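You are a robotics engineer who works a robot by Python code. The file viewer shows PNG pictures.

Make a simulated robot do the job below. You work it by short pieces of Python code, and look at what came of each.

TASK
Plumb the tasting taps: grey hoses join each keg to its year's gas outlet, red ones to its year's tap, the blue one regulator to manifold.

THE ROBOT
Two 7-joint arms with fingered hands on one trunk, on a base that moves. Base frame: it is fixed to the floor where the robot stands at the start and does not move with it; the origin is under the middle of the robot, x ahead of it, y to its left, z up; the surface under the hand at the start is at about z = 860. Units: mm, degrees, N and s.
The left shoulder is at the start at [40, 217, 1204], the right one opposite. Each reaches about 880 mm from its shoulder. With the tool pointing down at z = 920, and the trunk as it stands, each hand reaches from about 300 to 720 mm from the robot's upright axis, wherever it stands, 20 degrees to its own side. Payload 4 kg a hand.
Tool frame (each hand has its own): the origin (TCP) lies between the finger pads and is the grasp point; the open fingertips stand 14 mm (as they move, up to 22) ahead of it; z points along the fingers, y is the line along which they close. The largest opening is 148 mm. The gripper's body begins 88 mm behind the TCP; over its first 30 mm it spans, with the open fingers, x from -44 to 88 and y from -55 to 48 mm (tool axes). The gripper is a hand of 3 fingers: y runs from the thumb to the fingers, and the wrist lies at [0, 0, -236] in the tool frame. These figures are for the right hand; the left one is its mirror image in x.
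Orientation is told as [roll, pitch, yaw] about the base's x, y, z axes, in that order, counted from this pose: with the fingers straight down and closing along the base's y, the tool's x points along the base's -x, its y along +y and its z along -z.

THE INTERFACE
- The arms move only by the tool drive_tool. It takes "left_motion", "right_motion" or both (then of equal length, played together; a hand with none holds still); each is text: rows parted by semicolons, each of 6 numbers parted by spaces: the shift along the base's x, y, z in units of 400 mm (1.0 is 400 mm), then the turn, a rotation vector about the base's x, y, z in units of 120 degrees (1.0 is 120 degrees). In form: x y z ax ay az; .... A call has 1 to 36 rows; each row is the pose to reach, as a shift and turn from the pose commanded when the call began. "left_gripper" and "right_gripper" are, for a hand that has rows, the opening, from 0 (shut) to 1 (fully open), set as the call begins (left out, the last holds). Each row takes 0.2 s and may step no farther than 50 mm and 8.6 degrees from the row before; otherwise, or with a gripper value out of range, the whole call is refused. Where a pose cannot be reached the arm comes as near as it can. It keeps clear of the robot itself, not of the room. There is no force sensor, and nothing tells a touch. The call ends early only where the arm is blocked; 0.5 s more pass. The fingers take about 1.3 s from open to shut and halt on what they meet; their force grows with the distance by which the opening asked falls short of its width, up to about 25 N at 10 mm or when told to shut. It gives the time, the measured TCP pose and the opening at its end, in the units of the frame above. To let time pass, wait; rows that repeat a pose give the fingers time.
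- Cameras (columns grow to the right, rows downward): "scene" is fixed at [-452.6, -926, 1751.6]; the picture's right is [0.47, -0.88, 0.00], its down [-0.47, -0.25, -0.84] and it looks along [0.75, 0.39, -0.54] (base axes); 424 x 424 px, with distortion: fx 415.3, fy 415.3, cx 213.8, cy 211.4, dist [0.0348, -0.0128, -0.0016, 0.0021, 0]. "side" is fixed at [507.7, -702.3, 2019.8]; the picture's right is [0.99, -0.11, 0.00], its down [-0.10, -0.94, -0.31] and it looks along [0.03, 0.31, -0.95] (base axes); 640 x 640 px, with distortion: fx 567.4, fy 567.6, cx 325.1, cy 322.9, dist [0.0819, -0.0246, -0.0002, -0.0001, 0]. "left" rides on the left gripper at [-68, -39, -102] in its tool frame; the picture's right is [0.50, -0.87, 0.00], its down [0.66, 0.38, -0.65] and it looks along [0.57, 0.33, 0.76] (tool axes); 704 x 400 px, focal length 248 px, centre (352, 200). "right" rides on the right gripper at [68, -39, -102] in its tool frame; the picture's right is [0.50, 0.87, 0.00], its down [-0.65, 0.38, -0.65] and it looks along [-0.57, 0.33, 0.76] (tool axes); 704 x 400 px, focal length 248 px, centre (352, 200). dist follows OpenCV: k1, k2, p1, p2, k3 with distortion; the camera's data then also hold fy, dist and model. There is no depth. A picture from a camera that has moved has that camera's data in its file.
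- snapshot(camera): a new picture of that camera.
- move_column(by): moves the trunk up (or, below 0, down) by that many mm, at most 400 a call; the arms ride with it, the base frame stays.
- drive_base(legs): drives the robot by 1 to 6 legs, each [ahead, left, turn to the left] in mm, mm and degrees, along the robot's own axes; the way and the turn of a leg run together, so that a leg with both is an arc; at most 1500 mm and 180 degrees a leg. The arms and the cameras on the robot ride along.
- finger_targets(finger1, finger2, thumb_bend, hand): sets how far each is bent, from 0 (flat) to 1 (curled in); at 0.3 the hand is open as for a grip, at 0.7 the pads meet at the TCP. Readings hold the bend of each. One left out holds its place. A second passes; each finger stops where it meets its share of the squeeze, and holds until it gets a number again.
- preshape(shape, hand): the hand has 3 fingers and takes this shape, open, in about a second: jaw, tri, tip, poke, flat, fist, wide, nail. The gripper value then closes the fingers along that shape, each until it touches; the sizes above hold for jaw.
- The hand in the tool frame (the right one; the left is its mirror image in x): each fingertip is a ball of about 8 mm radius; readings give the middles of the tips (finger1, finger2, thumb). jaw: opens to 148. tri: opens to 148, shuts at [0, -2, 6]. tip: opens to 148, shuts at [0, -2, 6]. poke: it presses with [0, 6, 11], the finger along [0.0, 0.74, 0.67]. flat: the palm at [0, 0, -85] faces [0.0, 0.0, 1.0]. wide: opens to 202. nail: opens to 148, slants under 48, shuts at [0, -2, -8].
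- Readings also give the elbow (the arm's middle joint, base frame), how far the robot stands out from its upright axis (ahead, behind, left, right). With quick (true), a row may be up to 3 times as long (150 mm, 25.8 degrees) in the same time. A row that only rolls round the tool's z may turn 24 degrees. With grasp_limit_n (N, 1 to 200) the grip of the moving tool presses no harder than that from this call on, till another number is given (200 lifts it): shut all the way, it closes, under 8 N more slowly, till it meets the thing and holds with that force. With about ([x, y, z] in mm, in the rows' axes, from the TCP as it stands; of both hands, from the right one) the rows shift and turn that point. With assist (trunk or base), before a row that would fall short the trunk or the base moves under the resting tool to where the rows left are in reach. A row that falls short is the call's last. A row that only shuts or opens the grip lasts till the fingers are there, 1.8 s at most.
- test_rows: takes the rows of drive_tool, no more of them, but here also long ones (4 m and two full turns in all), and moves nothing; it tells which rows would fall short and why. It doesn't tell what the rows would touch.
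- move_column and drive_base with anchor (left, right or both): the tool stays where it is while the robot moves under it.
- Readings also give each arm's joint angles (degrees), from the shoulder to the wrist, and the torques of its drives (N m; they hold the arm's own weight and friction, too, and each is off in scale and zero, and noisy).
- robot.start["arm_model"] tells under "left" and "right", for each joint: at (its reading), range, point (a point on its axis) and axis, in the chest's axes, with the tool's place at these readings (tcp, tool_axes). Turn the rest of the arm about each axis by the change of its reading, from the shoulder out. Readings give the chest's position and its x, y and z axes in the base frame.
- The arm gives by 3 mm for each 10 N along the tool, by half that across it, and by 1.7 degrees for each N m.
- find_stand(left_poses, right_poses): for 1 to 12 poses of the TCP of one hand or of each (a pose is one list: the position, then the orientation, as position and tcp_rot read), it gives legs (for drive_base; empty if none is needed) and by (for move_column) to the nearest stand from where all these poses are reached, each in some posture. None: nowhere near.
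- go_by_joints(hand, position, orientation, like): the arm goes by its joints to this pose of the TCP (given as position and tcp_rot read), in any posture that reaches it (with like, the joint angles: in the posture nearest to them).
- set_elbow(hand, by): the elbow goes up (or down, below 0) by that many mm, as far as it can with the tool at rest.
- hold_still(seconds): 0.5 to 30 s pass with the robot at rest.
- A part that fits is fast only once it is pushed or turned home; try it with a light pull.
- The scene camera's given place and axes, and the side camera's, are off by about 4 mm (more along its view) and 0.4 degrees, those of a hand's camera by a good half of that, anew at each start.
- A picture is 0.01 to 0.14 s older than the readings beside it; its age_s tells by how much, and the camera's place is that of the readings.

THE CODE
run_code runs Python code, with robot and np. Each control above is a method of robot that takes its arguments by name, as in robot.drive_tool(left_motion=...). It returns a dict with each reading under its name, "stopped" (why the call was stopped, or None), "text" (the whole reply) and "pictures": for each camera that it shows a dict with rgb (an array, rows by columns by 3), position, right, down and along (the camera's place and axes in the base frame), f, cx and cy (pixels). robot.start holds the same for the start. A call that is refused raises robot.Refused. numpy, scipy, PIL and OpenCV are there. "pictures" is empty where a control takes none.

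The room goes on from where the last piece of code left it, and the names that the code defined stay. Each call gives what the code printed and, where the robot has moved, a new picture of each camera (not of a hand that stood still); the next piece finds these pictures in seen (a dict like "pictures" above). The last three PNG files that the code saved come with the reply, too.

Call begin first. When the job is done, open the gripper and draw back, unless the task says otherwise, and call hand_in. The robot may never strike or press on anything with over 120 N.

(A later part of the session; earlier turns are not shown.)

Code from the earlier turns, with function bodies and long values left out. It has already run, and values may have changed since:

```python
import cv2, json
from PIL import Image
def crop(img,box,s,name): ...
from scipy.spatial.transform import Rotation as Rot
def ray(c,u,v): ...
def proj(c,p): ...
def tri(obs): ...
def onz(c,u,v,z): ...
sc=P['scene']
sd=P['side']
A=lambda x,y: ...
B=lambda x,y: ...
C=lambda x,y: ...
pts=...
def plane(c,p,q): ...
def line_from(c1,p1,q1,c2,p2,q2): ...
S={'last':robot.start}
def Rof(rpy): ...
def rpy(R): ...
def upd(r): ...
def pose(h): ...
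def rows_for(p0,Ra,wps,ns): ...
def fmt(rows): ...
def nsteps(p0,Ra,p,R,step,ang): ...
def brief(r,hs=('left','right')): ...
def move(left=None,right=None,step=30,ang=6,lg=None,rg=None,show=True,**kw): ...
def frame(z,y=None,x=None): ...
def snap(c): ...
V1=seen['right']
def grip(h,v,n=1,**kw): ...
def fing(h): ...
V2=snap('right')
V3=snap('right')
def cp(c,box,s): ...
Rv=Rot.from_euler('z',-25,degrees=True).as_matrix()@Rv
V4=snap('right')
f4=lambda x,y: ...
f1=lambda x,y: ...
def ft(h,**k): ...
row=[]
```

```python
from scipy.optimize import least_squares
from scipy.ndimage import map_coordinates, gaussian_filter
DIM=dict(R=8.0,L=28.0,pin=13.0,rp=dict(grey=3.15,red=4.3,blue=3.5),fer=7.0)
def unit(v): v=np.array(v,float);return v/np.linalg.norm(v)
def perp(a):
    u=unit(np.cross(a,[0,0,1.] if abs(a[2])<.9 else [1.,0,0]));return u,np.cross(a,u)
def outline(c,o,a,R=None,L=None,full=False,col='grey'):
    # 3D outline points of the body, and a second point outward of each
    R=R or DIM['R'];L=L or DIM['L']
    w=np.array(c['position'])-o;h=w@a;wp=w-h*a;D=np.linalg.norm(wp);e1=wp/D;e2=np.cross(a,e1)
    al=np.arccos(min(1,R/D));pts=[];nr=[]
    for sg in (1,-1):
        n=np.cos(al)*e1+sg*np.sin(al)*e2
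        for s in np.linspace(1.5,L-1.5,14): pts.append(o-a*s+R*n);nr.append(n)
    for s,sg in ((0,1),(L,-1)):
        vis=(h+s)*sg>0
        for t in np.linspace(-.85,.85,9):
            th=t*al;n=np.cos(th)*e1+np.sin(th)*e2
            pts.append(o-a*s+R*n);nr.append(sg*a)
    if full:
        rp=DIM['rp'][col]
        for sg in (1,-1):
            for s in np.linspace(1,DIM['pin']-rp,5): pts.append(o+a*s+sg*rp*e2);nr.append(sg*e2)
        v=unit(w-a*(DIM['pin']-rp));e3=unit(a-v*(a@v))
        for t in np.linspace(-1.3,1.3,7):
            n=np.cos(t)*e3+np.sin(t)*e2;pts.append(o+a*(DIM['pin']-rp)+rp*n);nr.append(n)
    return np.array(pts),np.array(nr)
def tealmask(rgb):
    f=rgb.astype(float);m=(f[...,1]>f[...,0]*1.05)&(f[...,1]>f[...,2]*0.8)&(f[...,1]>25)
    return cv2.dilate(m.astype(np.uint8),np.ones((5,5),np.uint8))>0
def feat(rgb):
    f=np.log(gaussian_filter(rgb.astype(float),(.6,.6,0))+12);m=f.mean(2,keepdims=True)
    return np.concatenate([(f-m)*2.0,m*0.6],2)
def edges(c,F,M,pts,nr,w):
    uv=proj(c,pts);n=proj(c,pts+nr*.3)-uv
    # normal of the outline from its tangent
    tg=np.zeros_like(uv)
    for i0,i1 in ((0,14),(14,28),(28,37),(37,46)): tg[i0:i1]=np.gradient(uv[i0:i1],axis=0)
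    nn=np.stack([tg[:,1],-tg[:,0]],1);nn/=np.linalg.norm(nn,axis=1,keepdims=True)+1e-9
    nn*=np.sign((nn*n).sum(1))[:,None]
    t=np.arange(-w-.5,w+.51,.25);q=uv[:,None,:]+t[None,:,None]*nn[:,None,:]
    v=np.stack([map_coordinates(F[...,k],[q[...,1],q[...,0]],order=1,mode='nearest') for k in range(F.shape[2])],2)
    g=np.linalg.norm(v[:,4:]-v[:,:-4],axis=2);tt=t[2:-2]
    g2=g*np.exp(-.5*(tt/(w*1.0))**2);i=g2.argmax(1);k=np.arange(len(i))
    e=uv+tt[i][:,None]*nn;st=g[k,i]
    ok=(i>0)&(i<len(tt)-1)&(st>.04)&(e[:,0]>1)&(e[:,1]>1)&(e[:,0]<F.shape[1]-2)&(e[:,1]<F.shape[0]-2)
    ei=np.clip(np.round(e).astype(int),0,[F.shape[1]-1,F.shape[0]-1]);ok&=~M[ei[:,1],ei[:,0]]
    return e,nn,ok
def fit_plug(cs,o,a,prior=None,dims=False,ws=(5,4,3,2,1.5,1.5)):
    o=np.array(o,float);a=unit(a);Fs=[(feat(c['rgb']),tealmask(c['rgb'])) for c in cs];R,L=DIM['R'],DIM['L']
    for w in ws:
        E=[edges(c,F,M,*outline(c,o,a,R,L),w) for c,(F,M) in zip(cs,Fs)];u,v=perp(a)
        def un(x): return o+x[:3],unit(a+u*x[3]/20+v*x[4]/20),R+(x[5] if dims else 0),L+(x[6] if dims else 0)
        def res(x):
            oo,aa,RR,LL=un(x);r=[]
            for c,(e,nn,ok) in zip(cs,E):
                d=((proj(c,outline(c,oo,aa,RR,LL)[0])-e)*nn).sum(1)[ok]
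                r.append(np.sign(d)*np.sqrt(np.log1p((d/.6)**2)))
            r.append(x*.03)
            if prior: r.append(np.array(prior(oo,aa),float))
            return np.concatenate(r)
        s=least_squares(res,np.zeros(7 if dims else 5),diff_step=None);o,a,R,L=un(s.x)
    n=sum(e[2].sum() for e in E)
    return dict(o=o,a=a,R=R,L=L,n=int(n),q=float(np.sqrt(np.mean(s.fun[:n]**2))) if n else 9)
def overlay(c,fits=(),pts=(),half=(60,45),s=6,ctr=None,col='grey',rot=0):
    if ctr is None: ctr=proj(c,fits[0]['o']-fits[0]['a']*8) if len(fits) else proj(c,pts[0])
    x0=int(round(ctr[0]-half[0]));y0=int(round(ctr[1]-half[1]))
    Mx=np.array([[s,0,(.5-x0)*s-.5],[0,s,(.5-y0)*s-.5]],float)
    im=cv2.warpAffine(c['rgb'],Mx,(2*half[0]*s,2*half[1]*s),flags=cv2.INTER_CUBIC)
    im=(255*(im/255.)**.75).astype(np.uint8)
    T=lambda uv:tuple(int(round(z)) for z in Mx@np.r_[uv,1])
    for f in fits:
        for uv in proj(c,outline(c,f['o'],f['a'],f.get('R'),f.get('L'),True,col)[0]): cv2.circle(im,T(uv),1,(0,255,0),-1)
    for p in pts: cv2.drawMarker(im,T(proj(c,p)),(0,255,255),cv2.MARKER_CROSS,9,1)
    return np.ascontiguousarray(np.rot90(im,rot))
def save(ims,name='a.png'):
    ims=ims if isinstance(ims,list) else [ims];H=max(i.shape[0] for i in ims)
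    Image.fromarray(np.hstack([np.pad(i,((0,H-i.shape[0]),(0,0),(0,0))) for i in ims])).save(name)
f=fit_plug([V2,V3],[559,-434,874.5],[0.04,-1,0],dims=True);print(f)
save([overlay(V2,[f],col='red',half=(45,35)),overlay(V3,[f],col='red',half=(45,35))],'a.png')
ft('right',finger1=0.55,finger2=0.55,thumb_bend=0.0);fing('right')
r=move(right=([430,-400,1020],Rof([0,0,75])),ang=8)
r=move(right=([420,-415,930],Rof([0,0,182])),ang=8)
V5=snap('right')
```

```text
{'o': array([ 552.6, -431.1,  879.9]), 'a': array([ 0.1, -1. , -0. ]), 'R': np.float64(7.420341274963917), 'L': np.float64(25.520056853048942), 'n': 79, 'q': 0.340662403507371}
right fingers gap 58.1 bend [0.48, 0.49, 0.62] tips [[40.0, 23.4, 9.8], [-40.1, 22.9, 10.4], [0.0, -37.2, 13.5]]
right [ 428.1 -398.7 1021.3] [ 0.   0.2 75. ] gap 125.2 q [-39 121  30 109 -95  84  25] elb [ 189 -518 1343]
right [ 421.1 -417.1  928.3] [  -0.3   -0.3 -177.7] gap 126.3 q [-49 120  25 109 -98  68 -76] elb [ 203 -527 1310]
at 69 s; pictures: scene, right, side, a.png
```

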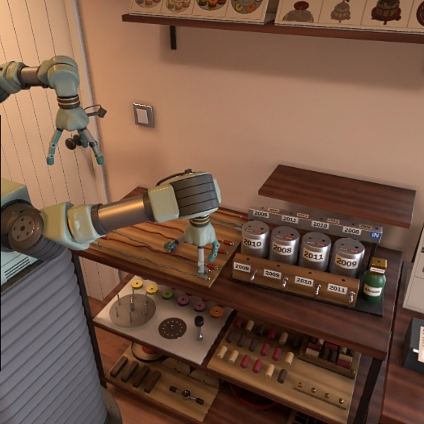

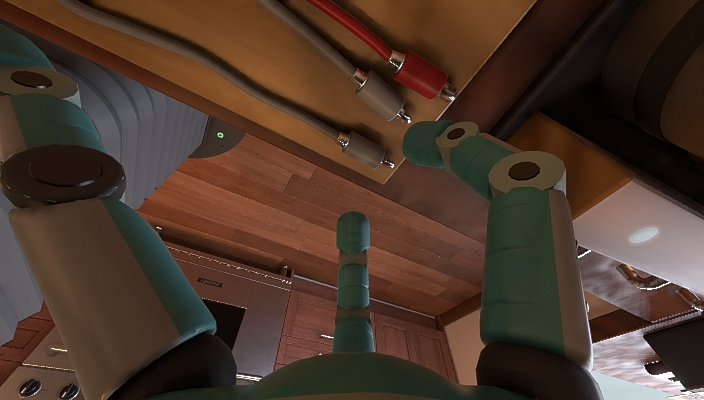

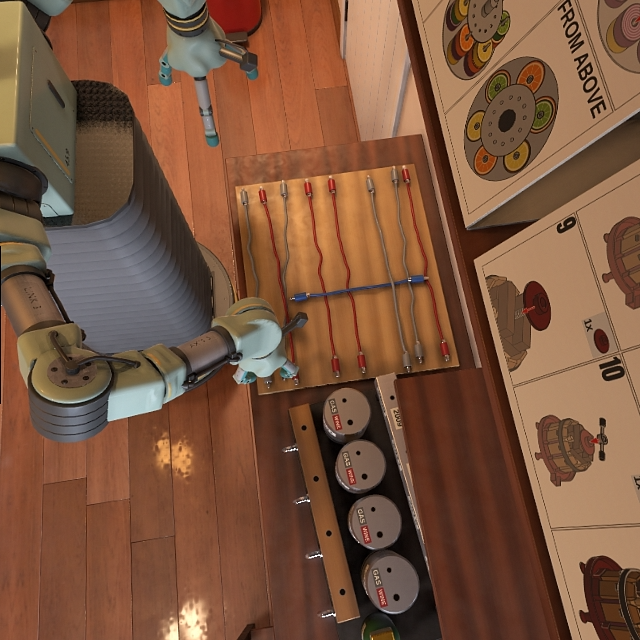

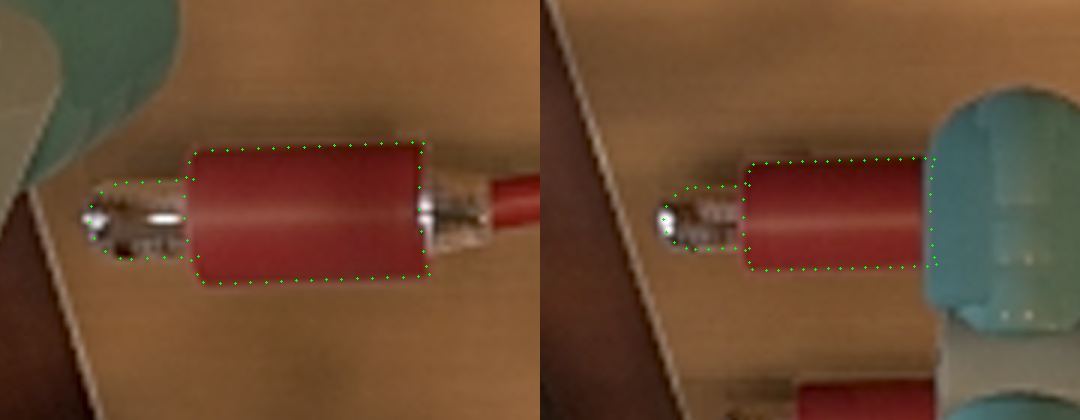

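```python
np.set_printoptions(precision=2,suppress=True,linewidth=150)
fing('right')
def snapx(h):
    c=dict(snap(h));r=S['last'];c['tp'],c['tR']=pose(h);c['tips']=np.array(r[h+'_fingertips']);c['h']=h
    return c
V5=snapx('right')
VS=[V5]
for p,e in [([415,-400,925],[0,0,135]),([420,-405,925],[0,0,80]),([425,-405,925],[0,0,20]),([430,-410,925],[0,0,-30])]:
    move(right=(p,Rof(e)),ang=8);VS.append(snapx('right'))
f=fit_plug([V3]+VS,[415,-442,874.5],[0.04,-1,0],dims=True,ws=(7,5,4,3,2,2));print(f)
save([overlay(c,[f],half=(40,35),s=5) for c in ([V3]+VS)[:3]],'a.png')
save([overlay(c,[f],half=(40,35),s=5) for c in ([V3]+VS)[3:]],'b.png')
for c in VS:
    print(c['tR'].T@(c['position']-c['tp']),c['tR'].T@c['right'],c['tR'].T@c['along'])
```

```text
right fingers gap 126.3 bend [0.55, 0.55, 0.13] tips [[30.8, 18.3, 6.7], [-31.3, 17.1, 6.0], [1.4, -118.1, -18.5]]
right [ 414.2 -398.4  926.3] [  0.5  -0.1 134.6] gap 126.1 q [ -51  120   28  112 -101   70  -24] elb [ 208 -526 1304]
right [ 420.3 -405.6  924. ] [-0.3  0.  80. ] gap 126.1 q [ -53  118   31  111 -103   72   29] elb [ 209 -530 1295]
right [ 429.8 -397.1  930.1] [-0.5  0.8 25.2] gap 122.3 q [ -53  120   31  110 -101   72   84] elb [ 214 -526 1299]
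  MISS right 10.6 5.3 t: 74.7
left_position: [382.5, -19.2, 1221.3]
left_tcp_rot: [0.0, 0.2, 0.0]
left_finger_gap: 147.7
left_shape: jaw
left_bend: [0.3, 0.3, 0.3]
left_fingertips: [[-71.3, 41.1, 6.0], [71.2, 41.8, 5.4], [-0.7, -81.8, 6.8]]
left_joint angles: [122.6, 10.1, -83.0, 95.1, -99.1, 122.3, -42.7]
left_joint torques: [13.34, 1.56, 5.17, -2.27, 0.06, -0.14, -0.07]
left_elbow: [345.9, 252.3, 1404.8]
right_positi
right [ 427.2 -417.   920.9] [  0.4  -0.4 -35.3] gap 123.6 q [ -54  118   31  108 -102   70  141] elb [ 203 -534 1294]
  MISS right 8.6 5.3 t: 76.7
left_position: [383.2, -21.4, 1222.3]
left_tcp_rot: [0.1, 0.2, 0.0]
left_finger_gap: 147.7
left_shape: jaw
left_bend: [0.3, 0.3, 0.3]
left_fingertips: [[-71.3, 41.1, 6.0], [71.2, 41.8, 5.4], [-0.7, -81.8, 6.8]]
left_joint angles: [122.0, 10.4, -83.4, 95.0, -99.3, 121.9, -43.1]
left_joint torques: [13.16, 1.46, 5.16, -2.14, 0.01, -0.15, -0.02]
left_elbow: [344.1, 251.6, 1403.9]
right_positi
{'o': array([ 414.87, -442.96,  868.31]), 'a': array([ 0.04, -1.  , -0.03]), 'R': np.float64(8.541186657834196), 'L': np.float64(28.428089444434033), 'n': 185, 'q': 0.6659837104179008}
[  67.82  -40.22 -101.25] [ 0.5   0.87 -0.  ] [-0.57  0.33  0.76]
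[  68.84  -39.76 -101.47] [0.5  0.87 0.  ] [-0.56  0.33  0.76]
[  68.27  -39.48 -101.49] [ 0.5   0.87 -0.  ] [-0.56  0.33  0.76]
[  69.72  -38.7  -100.8 ] [0.5  0.87 0.  ] [-0.57  0.32  0.76]
[  69.09  -40.75 -100.17] [ 0.5   0.87 -0.  ] [-0.57  0.33  0.76]
at 77 s; pictures: scene, right, side, a.png, b.png
```

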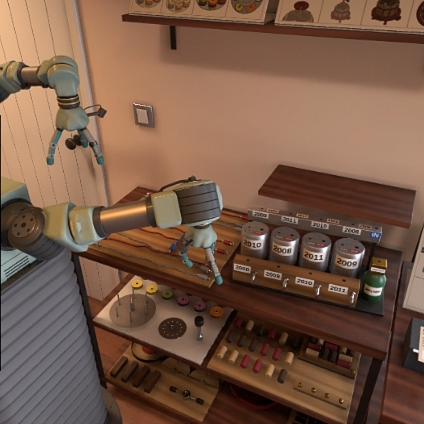

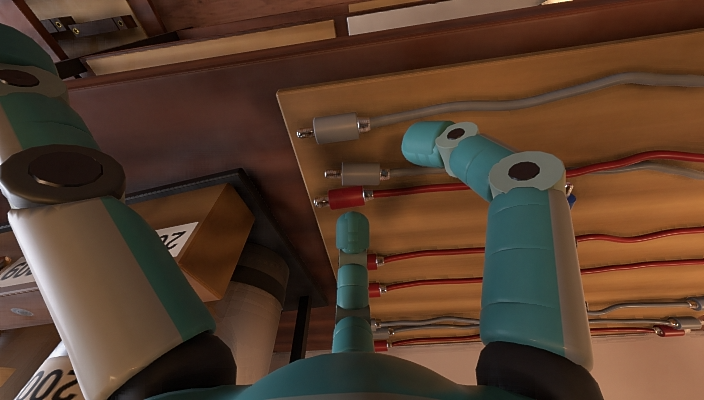

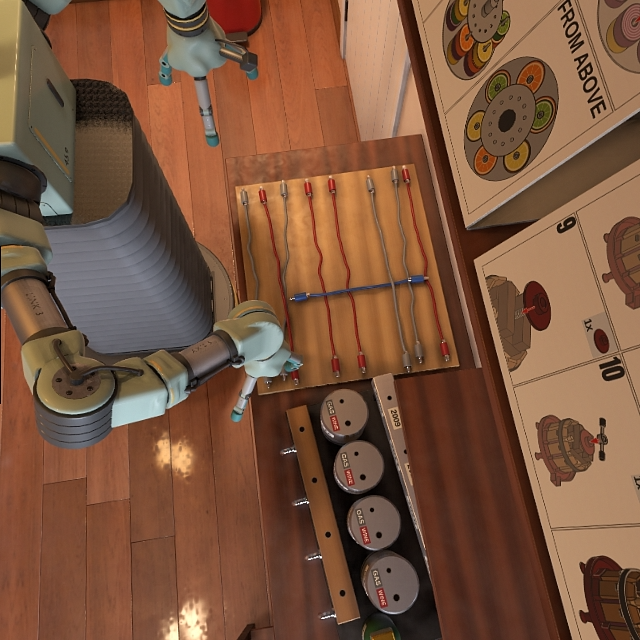

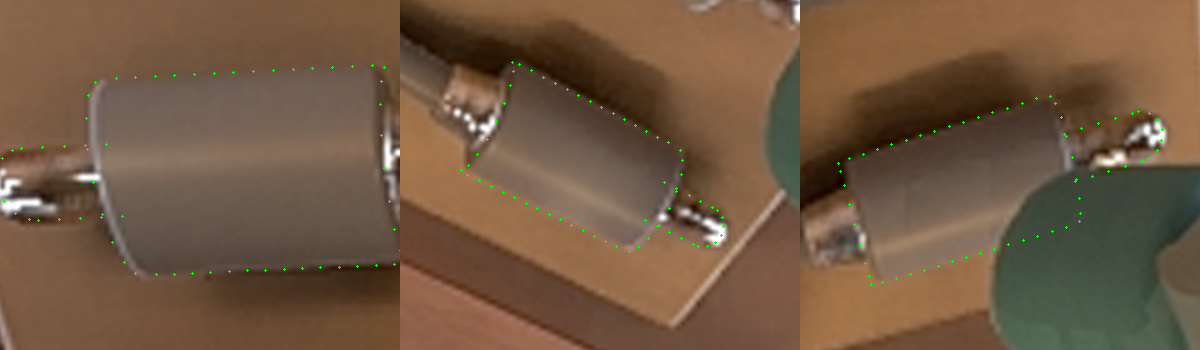

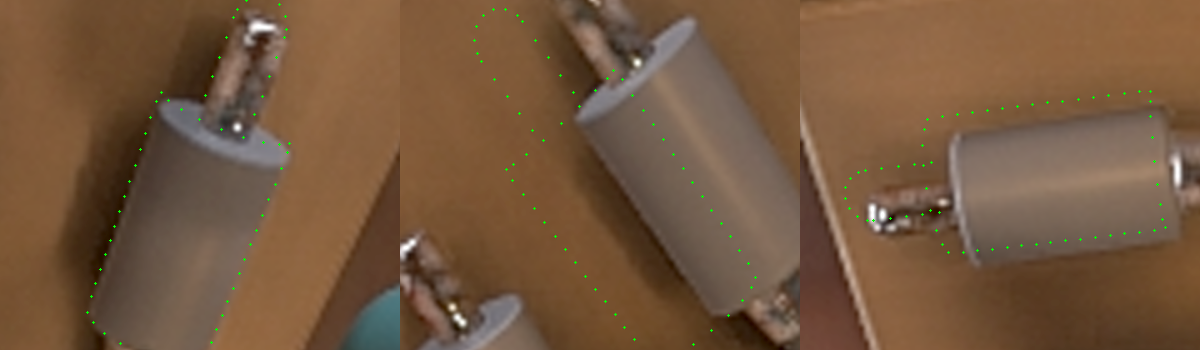

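```python
move(right=([420,-400,1080],None))
s1=snap('side');sc1=snap('scene')
def dot(c,uv,r=5):
    g=c['rgb'].astype(float).mean(2);u,v=uv
    for it in range(4):
        x0,y0=int(round(u))-r,int(round(v))-r
        if x0<0 or y0<0 or x0+2*r+1>g.shape[1] or y0+2*r+1>g.shape[0]: return None
        w=g[y0:y0+2*r+1,x0:x0+2*r+1];yy,xx=np.mgrid[y0:y0+2*r+1,x0:x0+2*r+1]
        m=np.hypot(xx-u,yy-v)<=r
        ring=np.median(w[m&(np.hypot(xx-u,yy-v)>r-1.5)]);lo=w[m].min()
        k=np.clip((ring-w)/(ring-lo+1e-6)-.35,0,.5)*m
        if k.sum()==0: return None
        u,v=(k*xx).sum()/k.sum(),(k*yy).sum()/k.sum()
    return np.array([u,v]),lo/ring
for k,(a_,b_) in pts.items():
    if k=='shelfc':continue
    z={'t':939.5,'g':1005.5,'w':1005.5,'m':1031}[k[0]]
    u0=dot(sd,B(*b_)[1:])[0];u1=dot(s1,u0+[-1.5,1.5])[0]
    print(k,onz(sd,*u0,z),onz(s1,*u1,z)-onz(sd,*u0,z))
crop(np.hstack([sc['rgb'][150:340,200:424],sc1['rgb'][150:340,200:424]]),(0,0,448,190),3.5,'a.png')
```

```text
right [ 419.6 -401.  1079.2] [  0.5  -0.4 -35.2] gap 120.0 q [-31 120  31 109 -95  93 130] elb [ 163 -525 1363]
t2008 [ 483.05 -550.18  939.5 ] [-4.08 -2.34  0.  ]
t2009 [ 496.6  -644.08  939.5 ] [-3.19 -2.34  0.  ]
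t2010 [ 509.69 -738.07  939.5 ] [-1.46 -1.89  0.  ]
t2011 [ 523.04 -832.13  939.5 ] [-0.19 -1.67  0.  ]
g2010 [ 561.5  -518.66 1005.5 ] [-4.98 -0.86  0.  ]
w2010 [ 567.04 -558.62 1005.5 ] [-4.33 -1.22  0.  ]
g2008 [ 574.55 -612.54 1005.5 ] [-3.32 -1.02  0.  ]
w2008 [ 580.36 -652.68 1005.5 ] [-3.02 -0.75  0.  ]
g2011 [ 587.88 -706.52 1005.5 ] [-2.03 -0.75  0.  ]
w2011 [ 593.59 -746.54 1005.5 ] [-1.44 -0.56  0.  ]
g2009 [ 601.09 -800.66 1005.5 ] [-0.41 -0.43  0.  ]
w2009 [ 606.99 -840.63 1005.5 ] [-0.04 -0.29  0.  ]
m2009 [ 644.42 -527.29 1031.  ] [-5.14  0.11  0.  ]
at 78 s; pictures: scene, right, side, a.png
```

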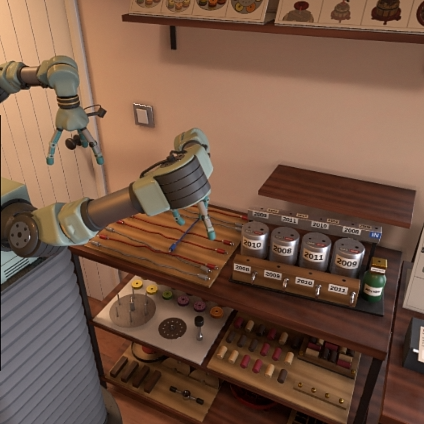

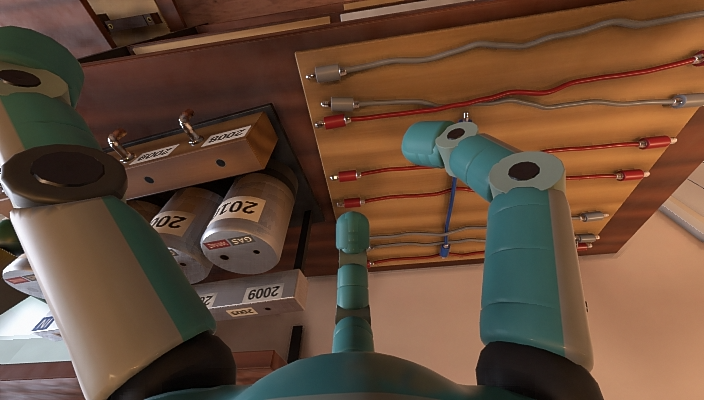

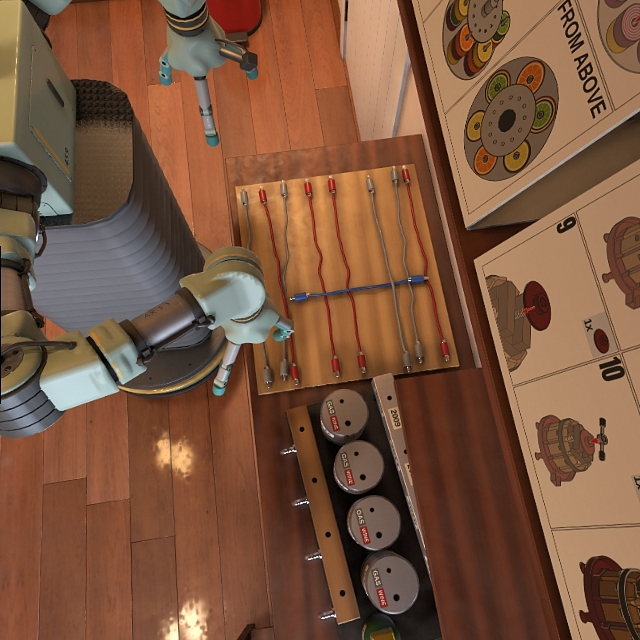

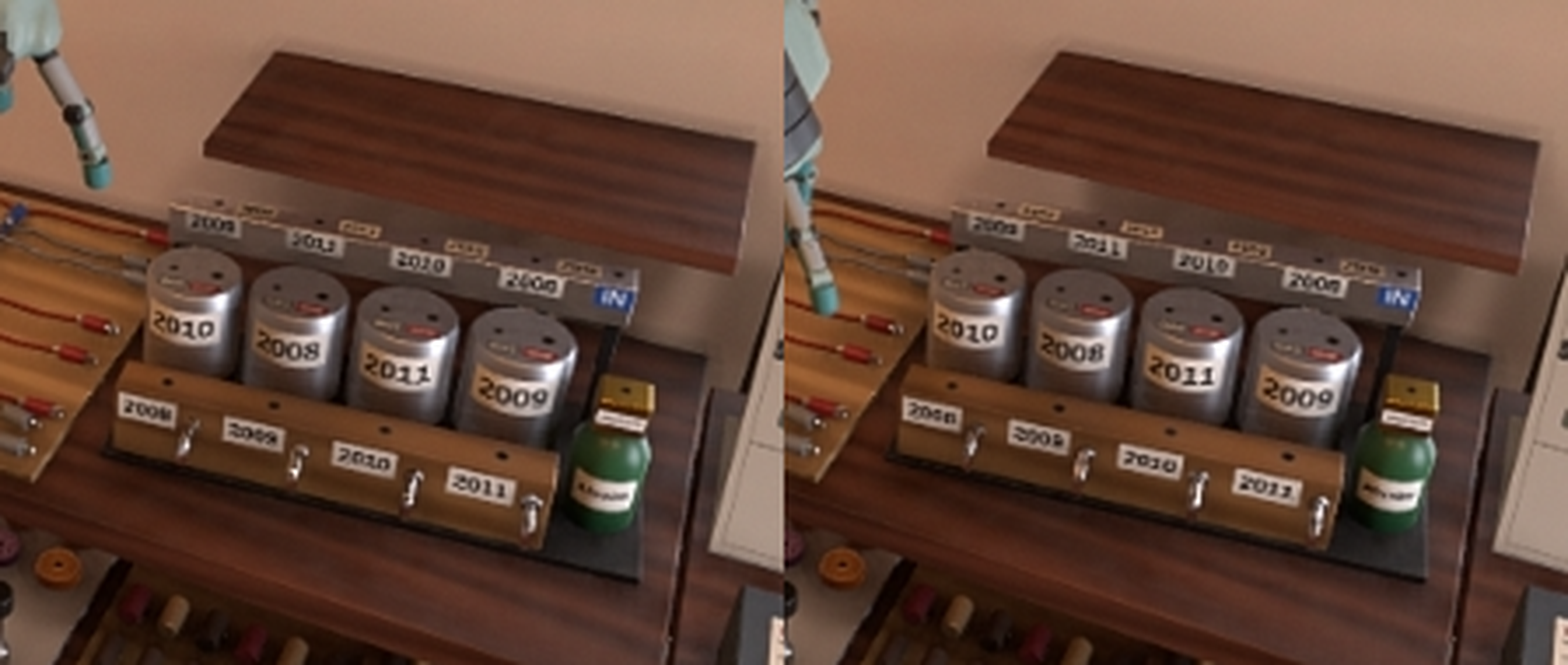

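```python
CAMT={'right':dict(position=np.array([68,-39,-102.]),right=unit([0.5,0.866,0]),down=unit([-0.655,0.378,-0.655]),along=unit([-0.567,0.327,0.756]),f=247.5,cx=352.,cy=200.)}
c=CAMT['right']
def inplane(uv,er,off):
    n=np.array([er[1],-er[0],0.]);n*=np.sign(n@c['position']);o,d=ray(c,*uv);p=o+d*(off-o@n)/(d@n);return round(p@np.r_[er,0],1),round(p[2],1)
e1=np.array([.866,.5]);et=np.array([0,-1.])
for nm,uvs in dict(b30=[(563,168),(542,102)],b52=[(538,169),(469,130)],b55=[(521,172),(456,133)],b63=[(484,177),(416,151)],b70=[(450,189),(392,161)]).items():
    print(nm,[inplane(uv,e1,o) for uv,o in zip(uvs,(10,8.5))])
for nm,uvs in dict(t0=[(62,165),(20,78)],t80=[(267,194),(346,191)],t100=[(298,210),(378,222)]).items():
    print(nm,[inplane(uv,et,o) for uv,o in zip(uvs,(11,8.5))])
# rig frame at the start
org=np.array([483.05,-550.18]);U=unit(np.array([523.04,-832.13])-org);N=np.array([-U[1],U[0]])
def rr(p): return np.array([(p[:2]-org)@U,(p[:2]-org)@N,p[2]])
for nm,p,z in [('bar',(76,197),939.5),('bar',(155,173),939.5),('bar',(358,1027),939.5),('bar',(272,1050),939.5),('keg1',(402,205),1005.5),('keg1',(305,110),1005.5),('man',(423,72),1031),('man',(500,50),1031),('g1',(297,161),1005.5),('w1',(320,249),1005.5),('m1',(489,151),1031),('spout',(52,360),900),('spout',(110,352),915)]:
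    print(nm,rr(onz(*B(*p),z)))
for nm,p,z in [('reg',(894,557),1005),('reg',(894,557),990),('plate',(912,828),865),('plate',(147,648),865),('m5',(884,392),1031),('manend',(912,412),1031)]:
    print(nm,rr(onz(*A(*p),z)))
print(rr(tri([A(860,540),B(402,1085)])[0]),tri([A(860,540),B(402,1085)]),tri([A(858,565),B(402,1085)]))
```

```text
b30 [(np.float64(68.6), np.float64(-48.5)), (np.float64(81.1), np.float64(-15.0))]
b52 [(np.float64(64.3), np.float64(-45.7)), (np.float64(57.5), np.float64(-11.7))]
b55 [(np.float64(60.6), np.float64(-44.5)), (np.float64(53.1), np.float64(-9.7))]
b63 [(np.float64(52.1), np.float64(-40.9)), (np.float64(36.4), np.float64(-9.3))]
b70 [(np.float64(41.9), np.float64(-40.3)), (np.float64(25.5), np.float64(-8.4))]
t0 [(np.float64(78.8), np.float64(-56.4)), (np.float64(105.4), np.float64(-31.9))]
t80 [(np.float64(37.4), np.float64(-41.1)), (np.float64(7.7), np.float64(-18.4))]
t100 [(np.float64(26.6), np.float64(-42.8)), (np.float64(-7.9), np.float64(-29.5))]
bar [-40.88 -19.41 939.5 ]
bar [-42.78  19.75 939.5 ]
bar [327.58  18.49 939.5 ]
bar [326.95 -18.78 939.5 ]
keg1 [  10.1   122.37 1005.5 ]
keg1 [ -41.97   91.37 1005.5 ]
man [ -40.82  144.33 1031.  ]
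man [ -42.11  180.25 1031.  ]
g1 [ -20.4    81.93 1005.5 ]
w1 [  20.02   81.81 1005.5 ]
m1 [   0.18  162.74 1031.  ]
spout [ 25.6  -48.94 900.  ]
spout [ 30.51 -20.68 915.  ]
reg [ 364.39   36.51 1005.  ]
reg [366.87  56.91 990.  ]
plate [403.03 -23.86 865.  ]
plate [-51.05 -28.29 865.  ]
m5 [ 350.34  163.89 1031.  ]
manend [ 366.47  147.51 1031.  ]
[ 341.3    28.82 1016.82] (array([ 559.51, -884.05, 1016.82]), array([3.1, 3.1])) (array([ 560.32, -886.71,  999.3 ]), array([2.64, 2.64]))
at 78 s; pictures: none, as the robot has not moved
```

```python
RIG=dict(org=np.array([479.0,-552.5]),ang=np.arctan2(U[1],U[0])+np.radians(-0.85),z=0.)
RIG0=dict(org=org.copy(),ang=np.arctan2(U[1],U[0]),z=0.)
def rigR(g=None):
    g=g or RIG;c,s=np.cos(g['ang']),np.sin(g['ang']);return np.array([[c,-s,0],[s,c,0],[0,0,1.]])
def r2b(q,g=None): g=g or RIG;return np.array(q,float)@rigR(g).T+np.r_[g['org'],g['z']]
def b2r(p,g=None): g=g or RIG;return (np.array(p,float)-np.r_[g['org'],g['z']])@rigR(g)
H={}
for i in range(4):
    H['T%d'%(i+1)]=np.array([95*i,0,939.5]);H['G%d'%(i+1)]=np.array([95*i-20,82,1005.5]);H['W%d'%(i+1)]=np.array([95*i+20,82,1005.5]);H['M%d'%(i+1)]=np.array([95*i,163,1031.])
H['M5']=np.array([350,163,1031.]);H['REG']=np.array([365,40,1003.])
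PLUGGED=[]
def sbox(p,lo,hi):
    c=(np.array(lo)+hi)/2;q=np.abs(p-c)-(np.array(hi)-c);return np.linalg.norm(np.maximum(q,0),axis=1)+np.minimum(q.max(1),0)
def scyl(p,cx,cy,r,z0,z1):
    q=np.stack([np.hypot(p[:,0]-cx,p[:,1]-cy)-r,np.abs(p[:,2]-(z0+z1)/2)-(z1-z0)/2],1);return np.linalg.norm(np.maximum(q,0),axis=1)+np.minimum(q.max(1),0)
ZB=860.
def sdf(p):
    q=b2r(p);t=p.copy();t[:,0]-=0.031*(-507-p[:,1])
    d=dict(table=sbox(t,[378,-2000,820],[860,125,ZB]),shelf=sbox(t,[644,-960,1077],[860,-505,1095]),upper=sbox(t,[630,-2000,1545],[860,100,1900]),wall=852-t[:,0],
      poster=sbox(t,[560,-1500,860],[860,-1010,1120]),
      bar=sbox(q,[-42,-19,850],[327,19,939.5]),man=sbox(q,[-42,145,995],[367,181,1031]),plate=sbox(q,[-52,-28,850],[405,190,868]),
      post=np.minimum(scyl(q,-35,163,9,850,1000),scyl(q,358,163,9,850,1000)),
      keg=np.min([scyl(q,95*i,82,42.5,850,1005.5) for i in range(4)],0),
      spout=np.min([sbox(q,[95*i+22,-52,885],[95*i+38,-19,922]) for i in range(4)],0),
      bottle=np.minimum(scyl(q,*H['REG'][:2],30,850,968),scyl(q,*H['REG'][:2],22,850,H['REG'][2])))
    for k in PLUGGED: d['plug'+k]=scyl(q,*H[k][:2],8.5,H[k][2],H[k][2]+35)
    return d
FT=np.array([[0,79,-56,105,-32,115,-16],[.3,68.6,-48.5,81,-15,82,6],[.52,64,-45.7,57,-11.7,41,5.5],[.63,52,-41,36.4,-9.3,20,5.5],[.7,42,-40,25.5,-8.4,8,6],[.8,37.4,-41,7.7,-18.4,-9,-6],[1,26.6,-42.8,-7.9,-29.5,-27,-40]])
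def hand_spheres(h,b):
    out=[];nm=[]
    for k,(er,bb) in enumerate(zip([(.866,.5),(-.866,.5),(0,-1)],b)):
        v=[np.interp(bb,FT[:,0],FT[:,j]) for j in range(1,7)];J=np.array([[36,-88,13],[v[0],v[1],11.5],[v[2],v[3],9.5],[v[4],v[5],8]])
        for j in range(3):
            for t in (.25,.5,.75,1):
                r,z,rad=J[j]*(1-t)+J[j+1]*t;out.append([er[0]*r,er[1]*r,z,rad]);nm.append('f%d_%d'%(k+1,j))
    for z in (-100,-120):
        for an in np.arange(0,360,30): out.append([32*np.cos(np.radians(an)),32*np.sin(np.radians(an)),z,17]);nm.append('palm')
    out+=[[0,0,-150,36],[0,0,-180,36],[0,0,-210,48],[0,0,-240,60],[74,-43,-112,20],[66,-38,-135,14]];nm+=['neck','neck','wrist','wrist','cam','cam']
    out=np.array(out,float)
    if h=='left': out[:,0]*=-1
    return out,nm
BEND={'left':[.3,.3,.3],'right':[.55,.55,0]}
def clear(h,p,R,b=None,top=1):
    sp,nm=hand_spheres(h,b or BEND[h]);w=sp[:,:3]@R.T+p;res=[]
    for k,d in sdf(w).items():
        d=d-sp[:,3];i=d.argmin();res.append((round(float(d[i]),1),k,nm[i]))
    res.sort();return res[0] if top==1 else res[:top]
def ft(h,f1=None,f2=None,th=None,wait=0):
    k={n:float(v) for n,v in (('finger1',f1),('finger2',f2),('thumb_bend',th)) if v is not None}
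    r=upd(robot.finger_targets(hand=h,**k))
    for i,v in enumerate((f1,f2,th)):
        if v is not None: BEND[h][i]=v
    if wait: r=upd(robot.hold_still(seconds=wait))
    return r
CMD={h:pose(h) for h in ('left','right')}
def blend(A_,B_,t): return A_[0]+(B_[0]-A_[0])*t,Rot.from_rotvec(Rot.from_matrix(B_[1]@A_[1].T).as_rotvec()*t).as_matrix()@A_[1]
def resync(hs=('left','right')):
    for h in hs: CMD[h]=pose(h)
def handgap(A_,B_):
    a,_=hand_spheres('left',BEND['left']);b,_=hand_spheres('right',BEND['right'])
    wa=a[:,:3]@A_[1].T+A_[0];wb=b[:,:3]@B_[1].T+B_[0]
    return (np.linalg.norm(wa[:,None]-wb[None],axis=2)-a[:,3,None]-b[None,:,3]).min()
def move(left=None,right=None,step=30,ang=6,show=True,mc=8,gain=.35,test=True,**kw):
    tg={h:t for h,t in (('left',left),('right',right)) if t is not None}
    cur={h:CMD[h] for h in tg}
    tg={h:(np.array(t[0],float) if t[0] is not None else cur[h][0],t[1] if t[1] is not None else cur[h][1]) for h,t in tg.items()}
    n=max(nsteps(*cur[h],*tg[h],step,ang) for h in tg)
    if n>36: n=max(36,max(nsteps(*cur[h],*tg[h],48,8.3) for h in tg))
    if mc is not None:
        for h in tg:
            c0=clear(h,*cur[h])[0];w=min(clear(h,*blend(cur[h],tg[h],t)) for t in np.linspace(0,1,3*n+1)[1:])
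            if w[0]<min(mc,c0-.5): raise RuntimeError('clearance %s %s'%(h,w))
        w=min(handgap(*[blend(CMD[h],tg.get(h,CMD[h]),t) for h in ('left','right')]) for t in np.linspace(0,1,2*n+1))
        if w<10: raise RuntimeError('hands %.0f'%w)
    a={h+'_motion':fmt(rows_for(*cur[h],[tg[h]],[n])) for h in tg}
    if test and n>2:
        t=robot.test_rows(**a)['text'];S['test']=t
        if 'short' in t and 'no row' not in t.lower() and 'none' not in t.lower(): raise RuntimeError(t[:900])
    r=upd(robot.drive_tool(**a,**kw))
    if show or r['stopped']: brief(r,tuple(tg))
    odd=[l for l in r['text'].split('\n') if ('reach' in l or 'block' in l or 'short' in l)]
    for h in tg:
        p,R=pose(h);e=np.linalg.norm(p-tg[h][0]);ea=np.degrees(Rot.from_matrix(R@tg[h][1].T).magnitude())
        if e>3.5 or ea>1.5: print('  OFF',h,p-tg[h][0],round(ea,1))
        CMD[h]=pose(h) if (odd or r['stopped']) else blend(tg[h],(p,R),gain)
    if odd or r['stopped']: raise RuntimeError(str(odd)+str(r['stopped']))
    return r
print(robot.test_rows(right_motion='0 0 0.05 0 0 0; 0 0 0.1 0 0 0')['text'])
print(robot.test_rows(right_motion='0 0 0.05 0 0 0; 1 0 0.1 0 0 0')['text'])
f=fit_plug([V3]+VS[:3],f['o'],f['a'],dims=True,ws=(7,5,4,3,2,2));print(f)
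for c in [V3]+VS:
    g=fit_plug([c],f['o'],f['a'],prior=lambda o,a:[a[2]*100],ws=(9,7,5,4,3,2,2));print(g)
for c in VS: print(clear('right',c['tp'],c['tR'],top=2))
```

```text
every row is in reach
right fingertips at the last pose, as now bent (base frame): [[404.0, -368.0, 1114.0], [454.0, -405.0, 1114.0], [354.0, -492.0, 1133.0]]
right hand would fall short: row 2 (row 2: joint 1, 2 at its end (1 is at the shoulder); short by 198.0 mm and 0.0 degrees; no clear posture reaches the last pose from here; it does with the base 300.0 mm ahead and 0.0 to the left; with assist the robot looks for a place from which the rows are in reach)
right fingertips at the last pose, as now bent (base frame): [[804.0, -368.0, 1114.0], [854.0, -405.0, 1114.0], [754.0, -492.0, 1133.0]]
{'o': array([ 414.91, -443.02,  868.28]), 'a': array([ 0.05, -1.  , -0.03]), 'R': np.float64(8.544530974607321), 'L': np.float64(28.465420086224555), 'n': 171, 'q': 0.6238261667074458}
{'o': array([ 413.9 , -440.84,  875.39]), 'a': array([ 0.05, -1.  , -0.  ]), 'R': 8.0, 'L': 28.0, 'n': 46, 'q': 0.5431266302293307}
{'o': array([ 420.26, -438.49,  879.64]), 'a': array([ 0.05, -1.  , -0.  ]), 'R': 8.0, 'L': 28.0, 'n': 44, 'q': 0.5324946999158329}
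{'o': array([ 418.61, -443.48,  876.55]), 'a': array([ 0.04, -1.  , -0.  ]), 'R': 8.0, 'L': 28.0, 'n': 35, 'q': 0.6785511837603418}
{'o': array([ 416.71, -446.72,  878.83]), 'a': array([ 0.05, -1.  , -0.  ]), 'R': 8.0, 'L': 28.0, 'n': 45, 'q': 0.5867515406841238}
{'o': array([ 408.8 , -442.95,  873.85]), 'a': array([ 0.05, -1.  , -0.  ]), 'R': 8.0, 'L': 28.0, 'n': 29, 'q': 0.7153183810853858}
{'o': array([ 415.81, -439.99,  871.36]), 'a': array([ 0.04, -1.  , -0.  ]), 'R': 8.0, 'L': 28.0, 'n': 46, 'q': 0.5133638167938874}
[(54.5, 'table', 'f1_2'), (58.8, 'bar', 'f1_1')]
[(52.9, 'table', 'f1_2'), (56.9, 'bar', 'f1_1')]
[(50.4, 'table', 'f1_2'), (67.7, 'keg', 'cam')]
[(3.9, 'bar', 'f3_2'), (40.8, 'keg', 'f3_2')]
[(47.3, 'table', 'f1_2'), (76.5, 'bar', 'f3_1')]
at 78 s; pictures: scene, side
```

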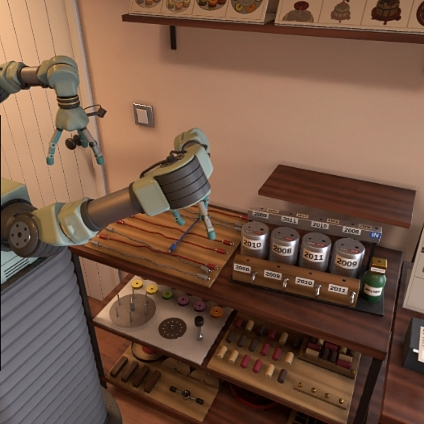

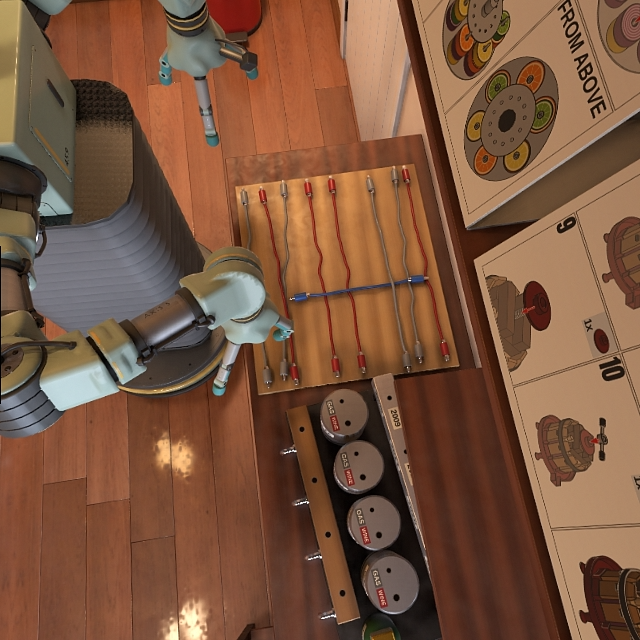

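```python
DIM.update(R=8.5,L=28.5)
def shape(h,s,v=None):
    upd(robot.preshape(shape=s,hand=h));BEND[h]=[.3,.3,.3]
    if v is not None: grip(h,v);BEND[h]=[.7-.4*v]*3
move(right=([400,-260,1200],Rof([0,0,-30])),left=([383,150,1221],Rof([0,0,30])))
shape('right','jaw')
def base(legs,**k):
    r=upd(robot.drive_base(legs=legs,**k));resync();print('base',r['robot x, y, heading'],r['stopped']);return r
def column(by,**k):
    r=upd(robot.move_column(by=by,**k));resync();print('chest',r['chest position'],r['stopped']);return r
r=base([[-30,-660,0]]);brief(r)
```

```text
left [ 382.5  149.4 1218.8] [-0.1 -0.4 29.9] gap 147.7 q [ 125   36  -86  110 -101  127  -27] elb [ 296  408 1383]
right [ 398.6 -258.6 1200.2] [ -0.1  -0.1 -29.8] gap 120.0 q [-27 138  46 110 -79 100 136] elb [ 186 -448 1448]
base [-31.6, -668.9, -0.2] None
left [ 350.8 -518.9 1221.1] [-0.1 -0.3 29.5] gap 147.7 q [ 125   36  -86  110 -101  128  -27] elb [ 267 -257 1384]
right [ 366.4 -926.6 1201. ] [  0.1   0.  -30.2] gap 147.8 q [-27 138  46 110 -79 100 136] elb [  154 -1111  1451]
at 86 s; pictures: scene, right, left, side
```

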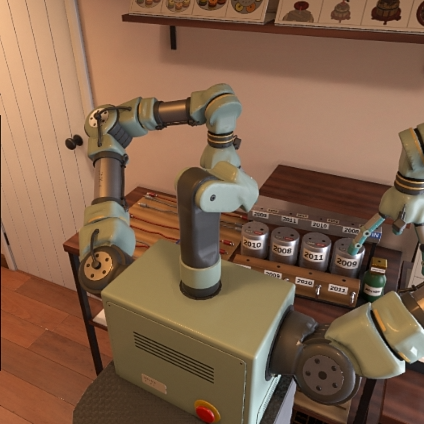

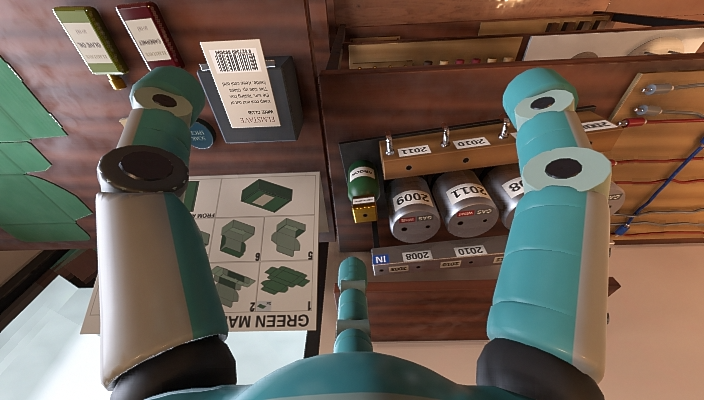

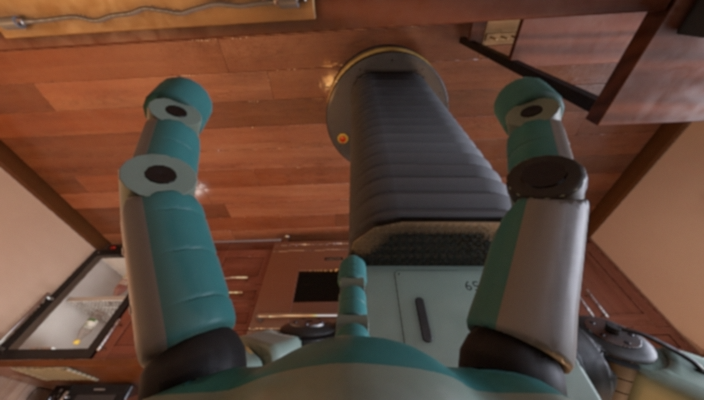

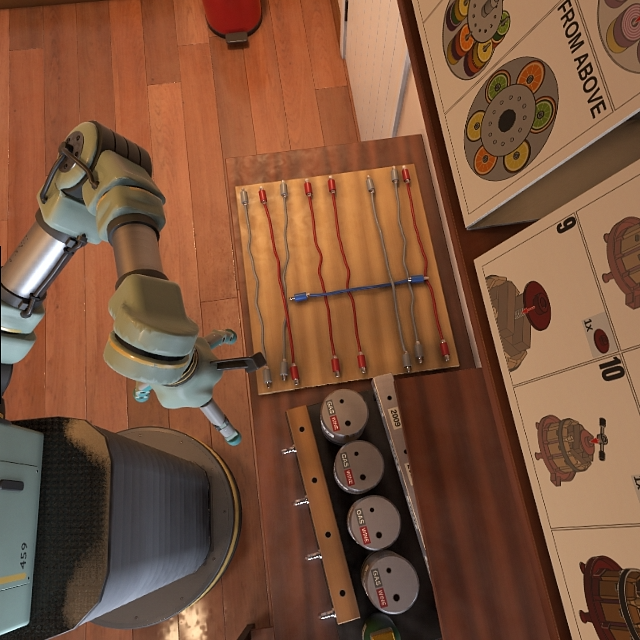

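```python
AM=robot.start['arm_model']
def chest(r=None):
    r=r or S['last'];X=np.array(r['chest axes'],float).T;u,_,vt=np.linalg.svd(X);return np.array(r['chest position'],float),u@vt
def fk(h,q,ch=None,full=False):
    m=AM[h];R=np.eye(3);t=np.zeros(3);P_=[];AX=[]
    for i in range(7):
        p=np.array(m['point'][i]);ax=unit(m['axis'][i]);P_.append(R@p+t);AX.append(R@ax)
        Ri=Rot.from_rotvec(ax*np.radians(q[i]-m['at'][i])).as_matrix();t=t+R@(p-Ri@p);R=R@Ri
    cp_,cR=ch or chest()
    p=cR@(R@m['tcp']+t)+cp_;Q=cR@R@np.array(m['tool_axes']).T
    if full: return p,Q,np.array(P_)@cR.T+cp_,np.array(AX)@cR.T
    return p,Q
def ik(h,p,R,q0,ch=None,wq=.02,marg=6):
    rg=np.array(AM[h]['range']);lo,hi=rg[:,0]+marg,rg[:,1]-marg;q0=np.array(q0,float)
    def res(q):
        a,Q=fk(h,q,ch);return np.r_[a-p,Rot.from_matrix(Q@R.T).as_rotvec()*200,(q-q0)*wq]
    s=least_squares(res,np.clip(q0,lo+.1,hi-.1),bounds=(lo,hi),max_nfev=60);return s.x,np.linalg.norm(s.fun[:6])
for h in ('left','right'):
    p,Q=fk(h,S['last'][h+'_joint angles']);print(p-pose(h)[0],rpy(Q)-rpy(pose(h)[1]))
def Rins(yaw=0,pitch=10):
    return Rot.from_euler('yz',[pitch,yaw],degrees=True).as_matrix()@frame([1,0,0],y=[0,0,-1])
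rng=np.random.default_rng(0)
def sols(h,p,R,ch,n=25):
    out=[];rg=np.array(AM[h]['range'])
    for k in range(n):
        q,e=ik(h,np.array(p,float),R,rng.uniform(rg[:,0],rg[:,1]),ch,wq=.002)
        if e<1.5: out.append(np.r_[q,fk(h,q,ch,True)[2][3]])
    out.sort(key=lambda x:(x[1]>90,x[5]>0,x[-1]));return np.round(out).astype(int)
ch=(np.array([0,0,1150.]),np.eye(3))
print('R pick');print(sols('right',[500,-210,875],Rof([0,0,180]),ch))
print('R ins');print(sols('right',[650,-100,1050],Rins(7),ch))
print('L pick');print(sols('left',[500,210,875],Rof([0,0,0]),ch))
print('L ins');print(sols('left',[600,100,1030],Rins(7),ch))
```

```text
[-6.51  2.2   0.88] [-0.11 -0.18  0.03]
[-6.48  2.05  1.5 ] [-0.07 -0.26  0.08]
R pick
[[  62   35  -55   99  126 -143 -160  321 -405 1023]
 [  67   38  -63   99  123 -132 -166  323 -417 1048]
 [ 110   34 -129   99  123  -71  166  340 -398 1241]
 [ 110   34 -129   99  123  -71  166  340 -398 1241]
 [ 115   29 -140   99  127  -61  160  342 -374 1273]
 [  82   41  -86   99 -131  110  -67  329 -431 1113]
 [ 103   38 -118   99 -106   82  -55  337 -416 1206]]
R ins
[[ 102   30 -119  116   29  -87  -41  360 -375 1208]
 [ 104   29 -121  116   29  -87  -40  360 -371 1215]
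 [  74   34  -81  116  154   89   55  343 -396 1071]
 [  78   35  -86  116  155   89   59  346 -398 1087]
 [  95   33 -109  116  157   88   79  357 -388 1173]
 [ 102   30 -118  116  158   87   87  360 -376 1205]]
L pick
[[ 110   33 -130   99  124  -70  166  341  397 1244]
 [ 110   33 -130   99  124  -70  166  341  397 1244]
 [  84   40  -89   99 -129  107  -65  332  433 1121]
 [  98   39 -110   99 -112   89  -57  337  425 1182]
 [ 104   36 -120   99 -104   80  -54  339  414 1213]]
L ins
[[  31   -1  -30  122    0  -98 -122  248  197  853]
 [  39    9  -42  122    9 -108 -104  281  256  881]
 [  58   23  -68  122   28 -123  -68  337  333  977]
 [  63   24  -73  122   32 -125  -61  347  341 1001]
 [  65   25  -77  122   35 -126  -57  351  345 1014]
 [  83   25  -98  122   47 -129  -35  375  349 1105]
 [  85   25 -101  122   49 -129  -32  377  347 1118]
 [  97   22 -115  122   54 -127  -19  384  328 1181]
 [  24  -17  -16  122  124   83  -16  205  103  847]
 [  58   23  -68  122  123  123   26  338  333  978]
 [  62   24  -73  122  124  125   30  346  340  998]]
at 86 s; pictures: none, as the robot has not moved
```

```python
def Ry(a): return Rot.from_euler('y',a,degrees=True).as_matrix()
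def Rz(a): return Rot.from_euler('z',a,degrees=True).as_matrix()
def Rx(a): return Rot.from_euler('x',a,degrees=True).as_matrix()
column(-40)
CAL=[]
def tryview(h,p,R):
    try:
        move(**{h:(p,R)},mc=20,ang=8,step=40,show=False);c=snapx(h);c['cmd']=CMD[h];CAL.append(c);print(h,'ok',np.round(S['last'][h+'_joint angles']))
    except RuntimeError as e: print(h,'skip',str(e)[:200])
move(left=([330,-380,1200],None),show=False)
for p,R in [([470,-880,1110],Rof([0,0,-30])),([500,-840,1080],Rz(7)@Ry(-15)@Rof([0,0,-30])),([500,-760,1090],Rz(-20)@Ry(-15)@Rof([0,0,-30])),([480,-760,1110],Rof([0,0,20])),([500,-700,1100],Rz(45)@Ry(-25)@Rof([0,0,-30])),([480,-640,1090],Rz(10)@Ry(-25)@Rof([0,0,-30])),([470,-640,1130],Rof([0,0,70])),([490,-800,1150],Rof([0,0,100]))]:
    tryview('right',p,R)
move(right=([350,-950,1180],Rof([0,0,60])),show=False)
save([np.vstack([c['rgb'] for c in CAL[i::2]]) for i in range(2)])
```

```text
chest [-28.5, -664.7, 1164.6] None
  OFF right [ 0.1 -0.5 -3.6] 0.2
right ok [-48. 146.  56.  92. -87.  99. 136.]
right ok [-52. 146.  61. 103. -97.  82. 150.]
right skip right hand would fall short: row 2, 3, 4 (row 2: joint 1, 2 at its end (1 is at the shoulder); short by 16.0 mm and 5.0 degrees; another posture of the arm reaches the last pose; with assist the robot
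right skip right hand would fall short: row 3, 4, 5, 6 (row 3: joint 1, 2 at its end (1 is at the shoulder); short by 15.0 mm and 8.0 degrees; another posture of the arm reaches the last pose; with assist the ro
right skip right hand would fall short: row 3, 4, 5 (row 3: joint 1, 2 at its end (1 is at the shoulder); short by 16.0 mm and 4.0 degrees; another posture of the arm reaches the last pose; with assist the robot
right skip right hand would fall short: row 2, 3, 4, 5, 6 (row 2: joint 1, 2 at its end (1 is at the shoulder); short by 27.0 mm and 1.0 degrees; another posture of the arm reaches the last pose; with assist the
right skip right hand would fall short: row 3, 4, 5, 6, 7, 8, 9, 10, 11, 12 (row 3: joint 1, 2 at its end (1 is at the shoulder); short by 15.0 mm and 7.0 degrees; another posture of the arm reaches the last pos
right skip right hand would fall short: row 9, 10, 11, 12, 13, 14, 15, 16 (row 9: joint 1, 2 at its end (1 is at the shoulder); short by 3.0 mm and 4.0 degrees; another posture of the arm reaches the last pose;
at 96 s; pictures: scene, right, left, side, a.png
```

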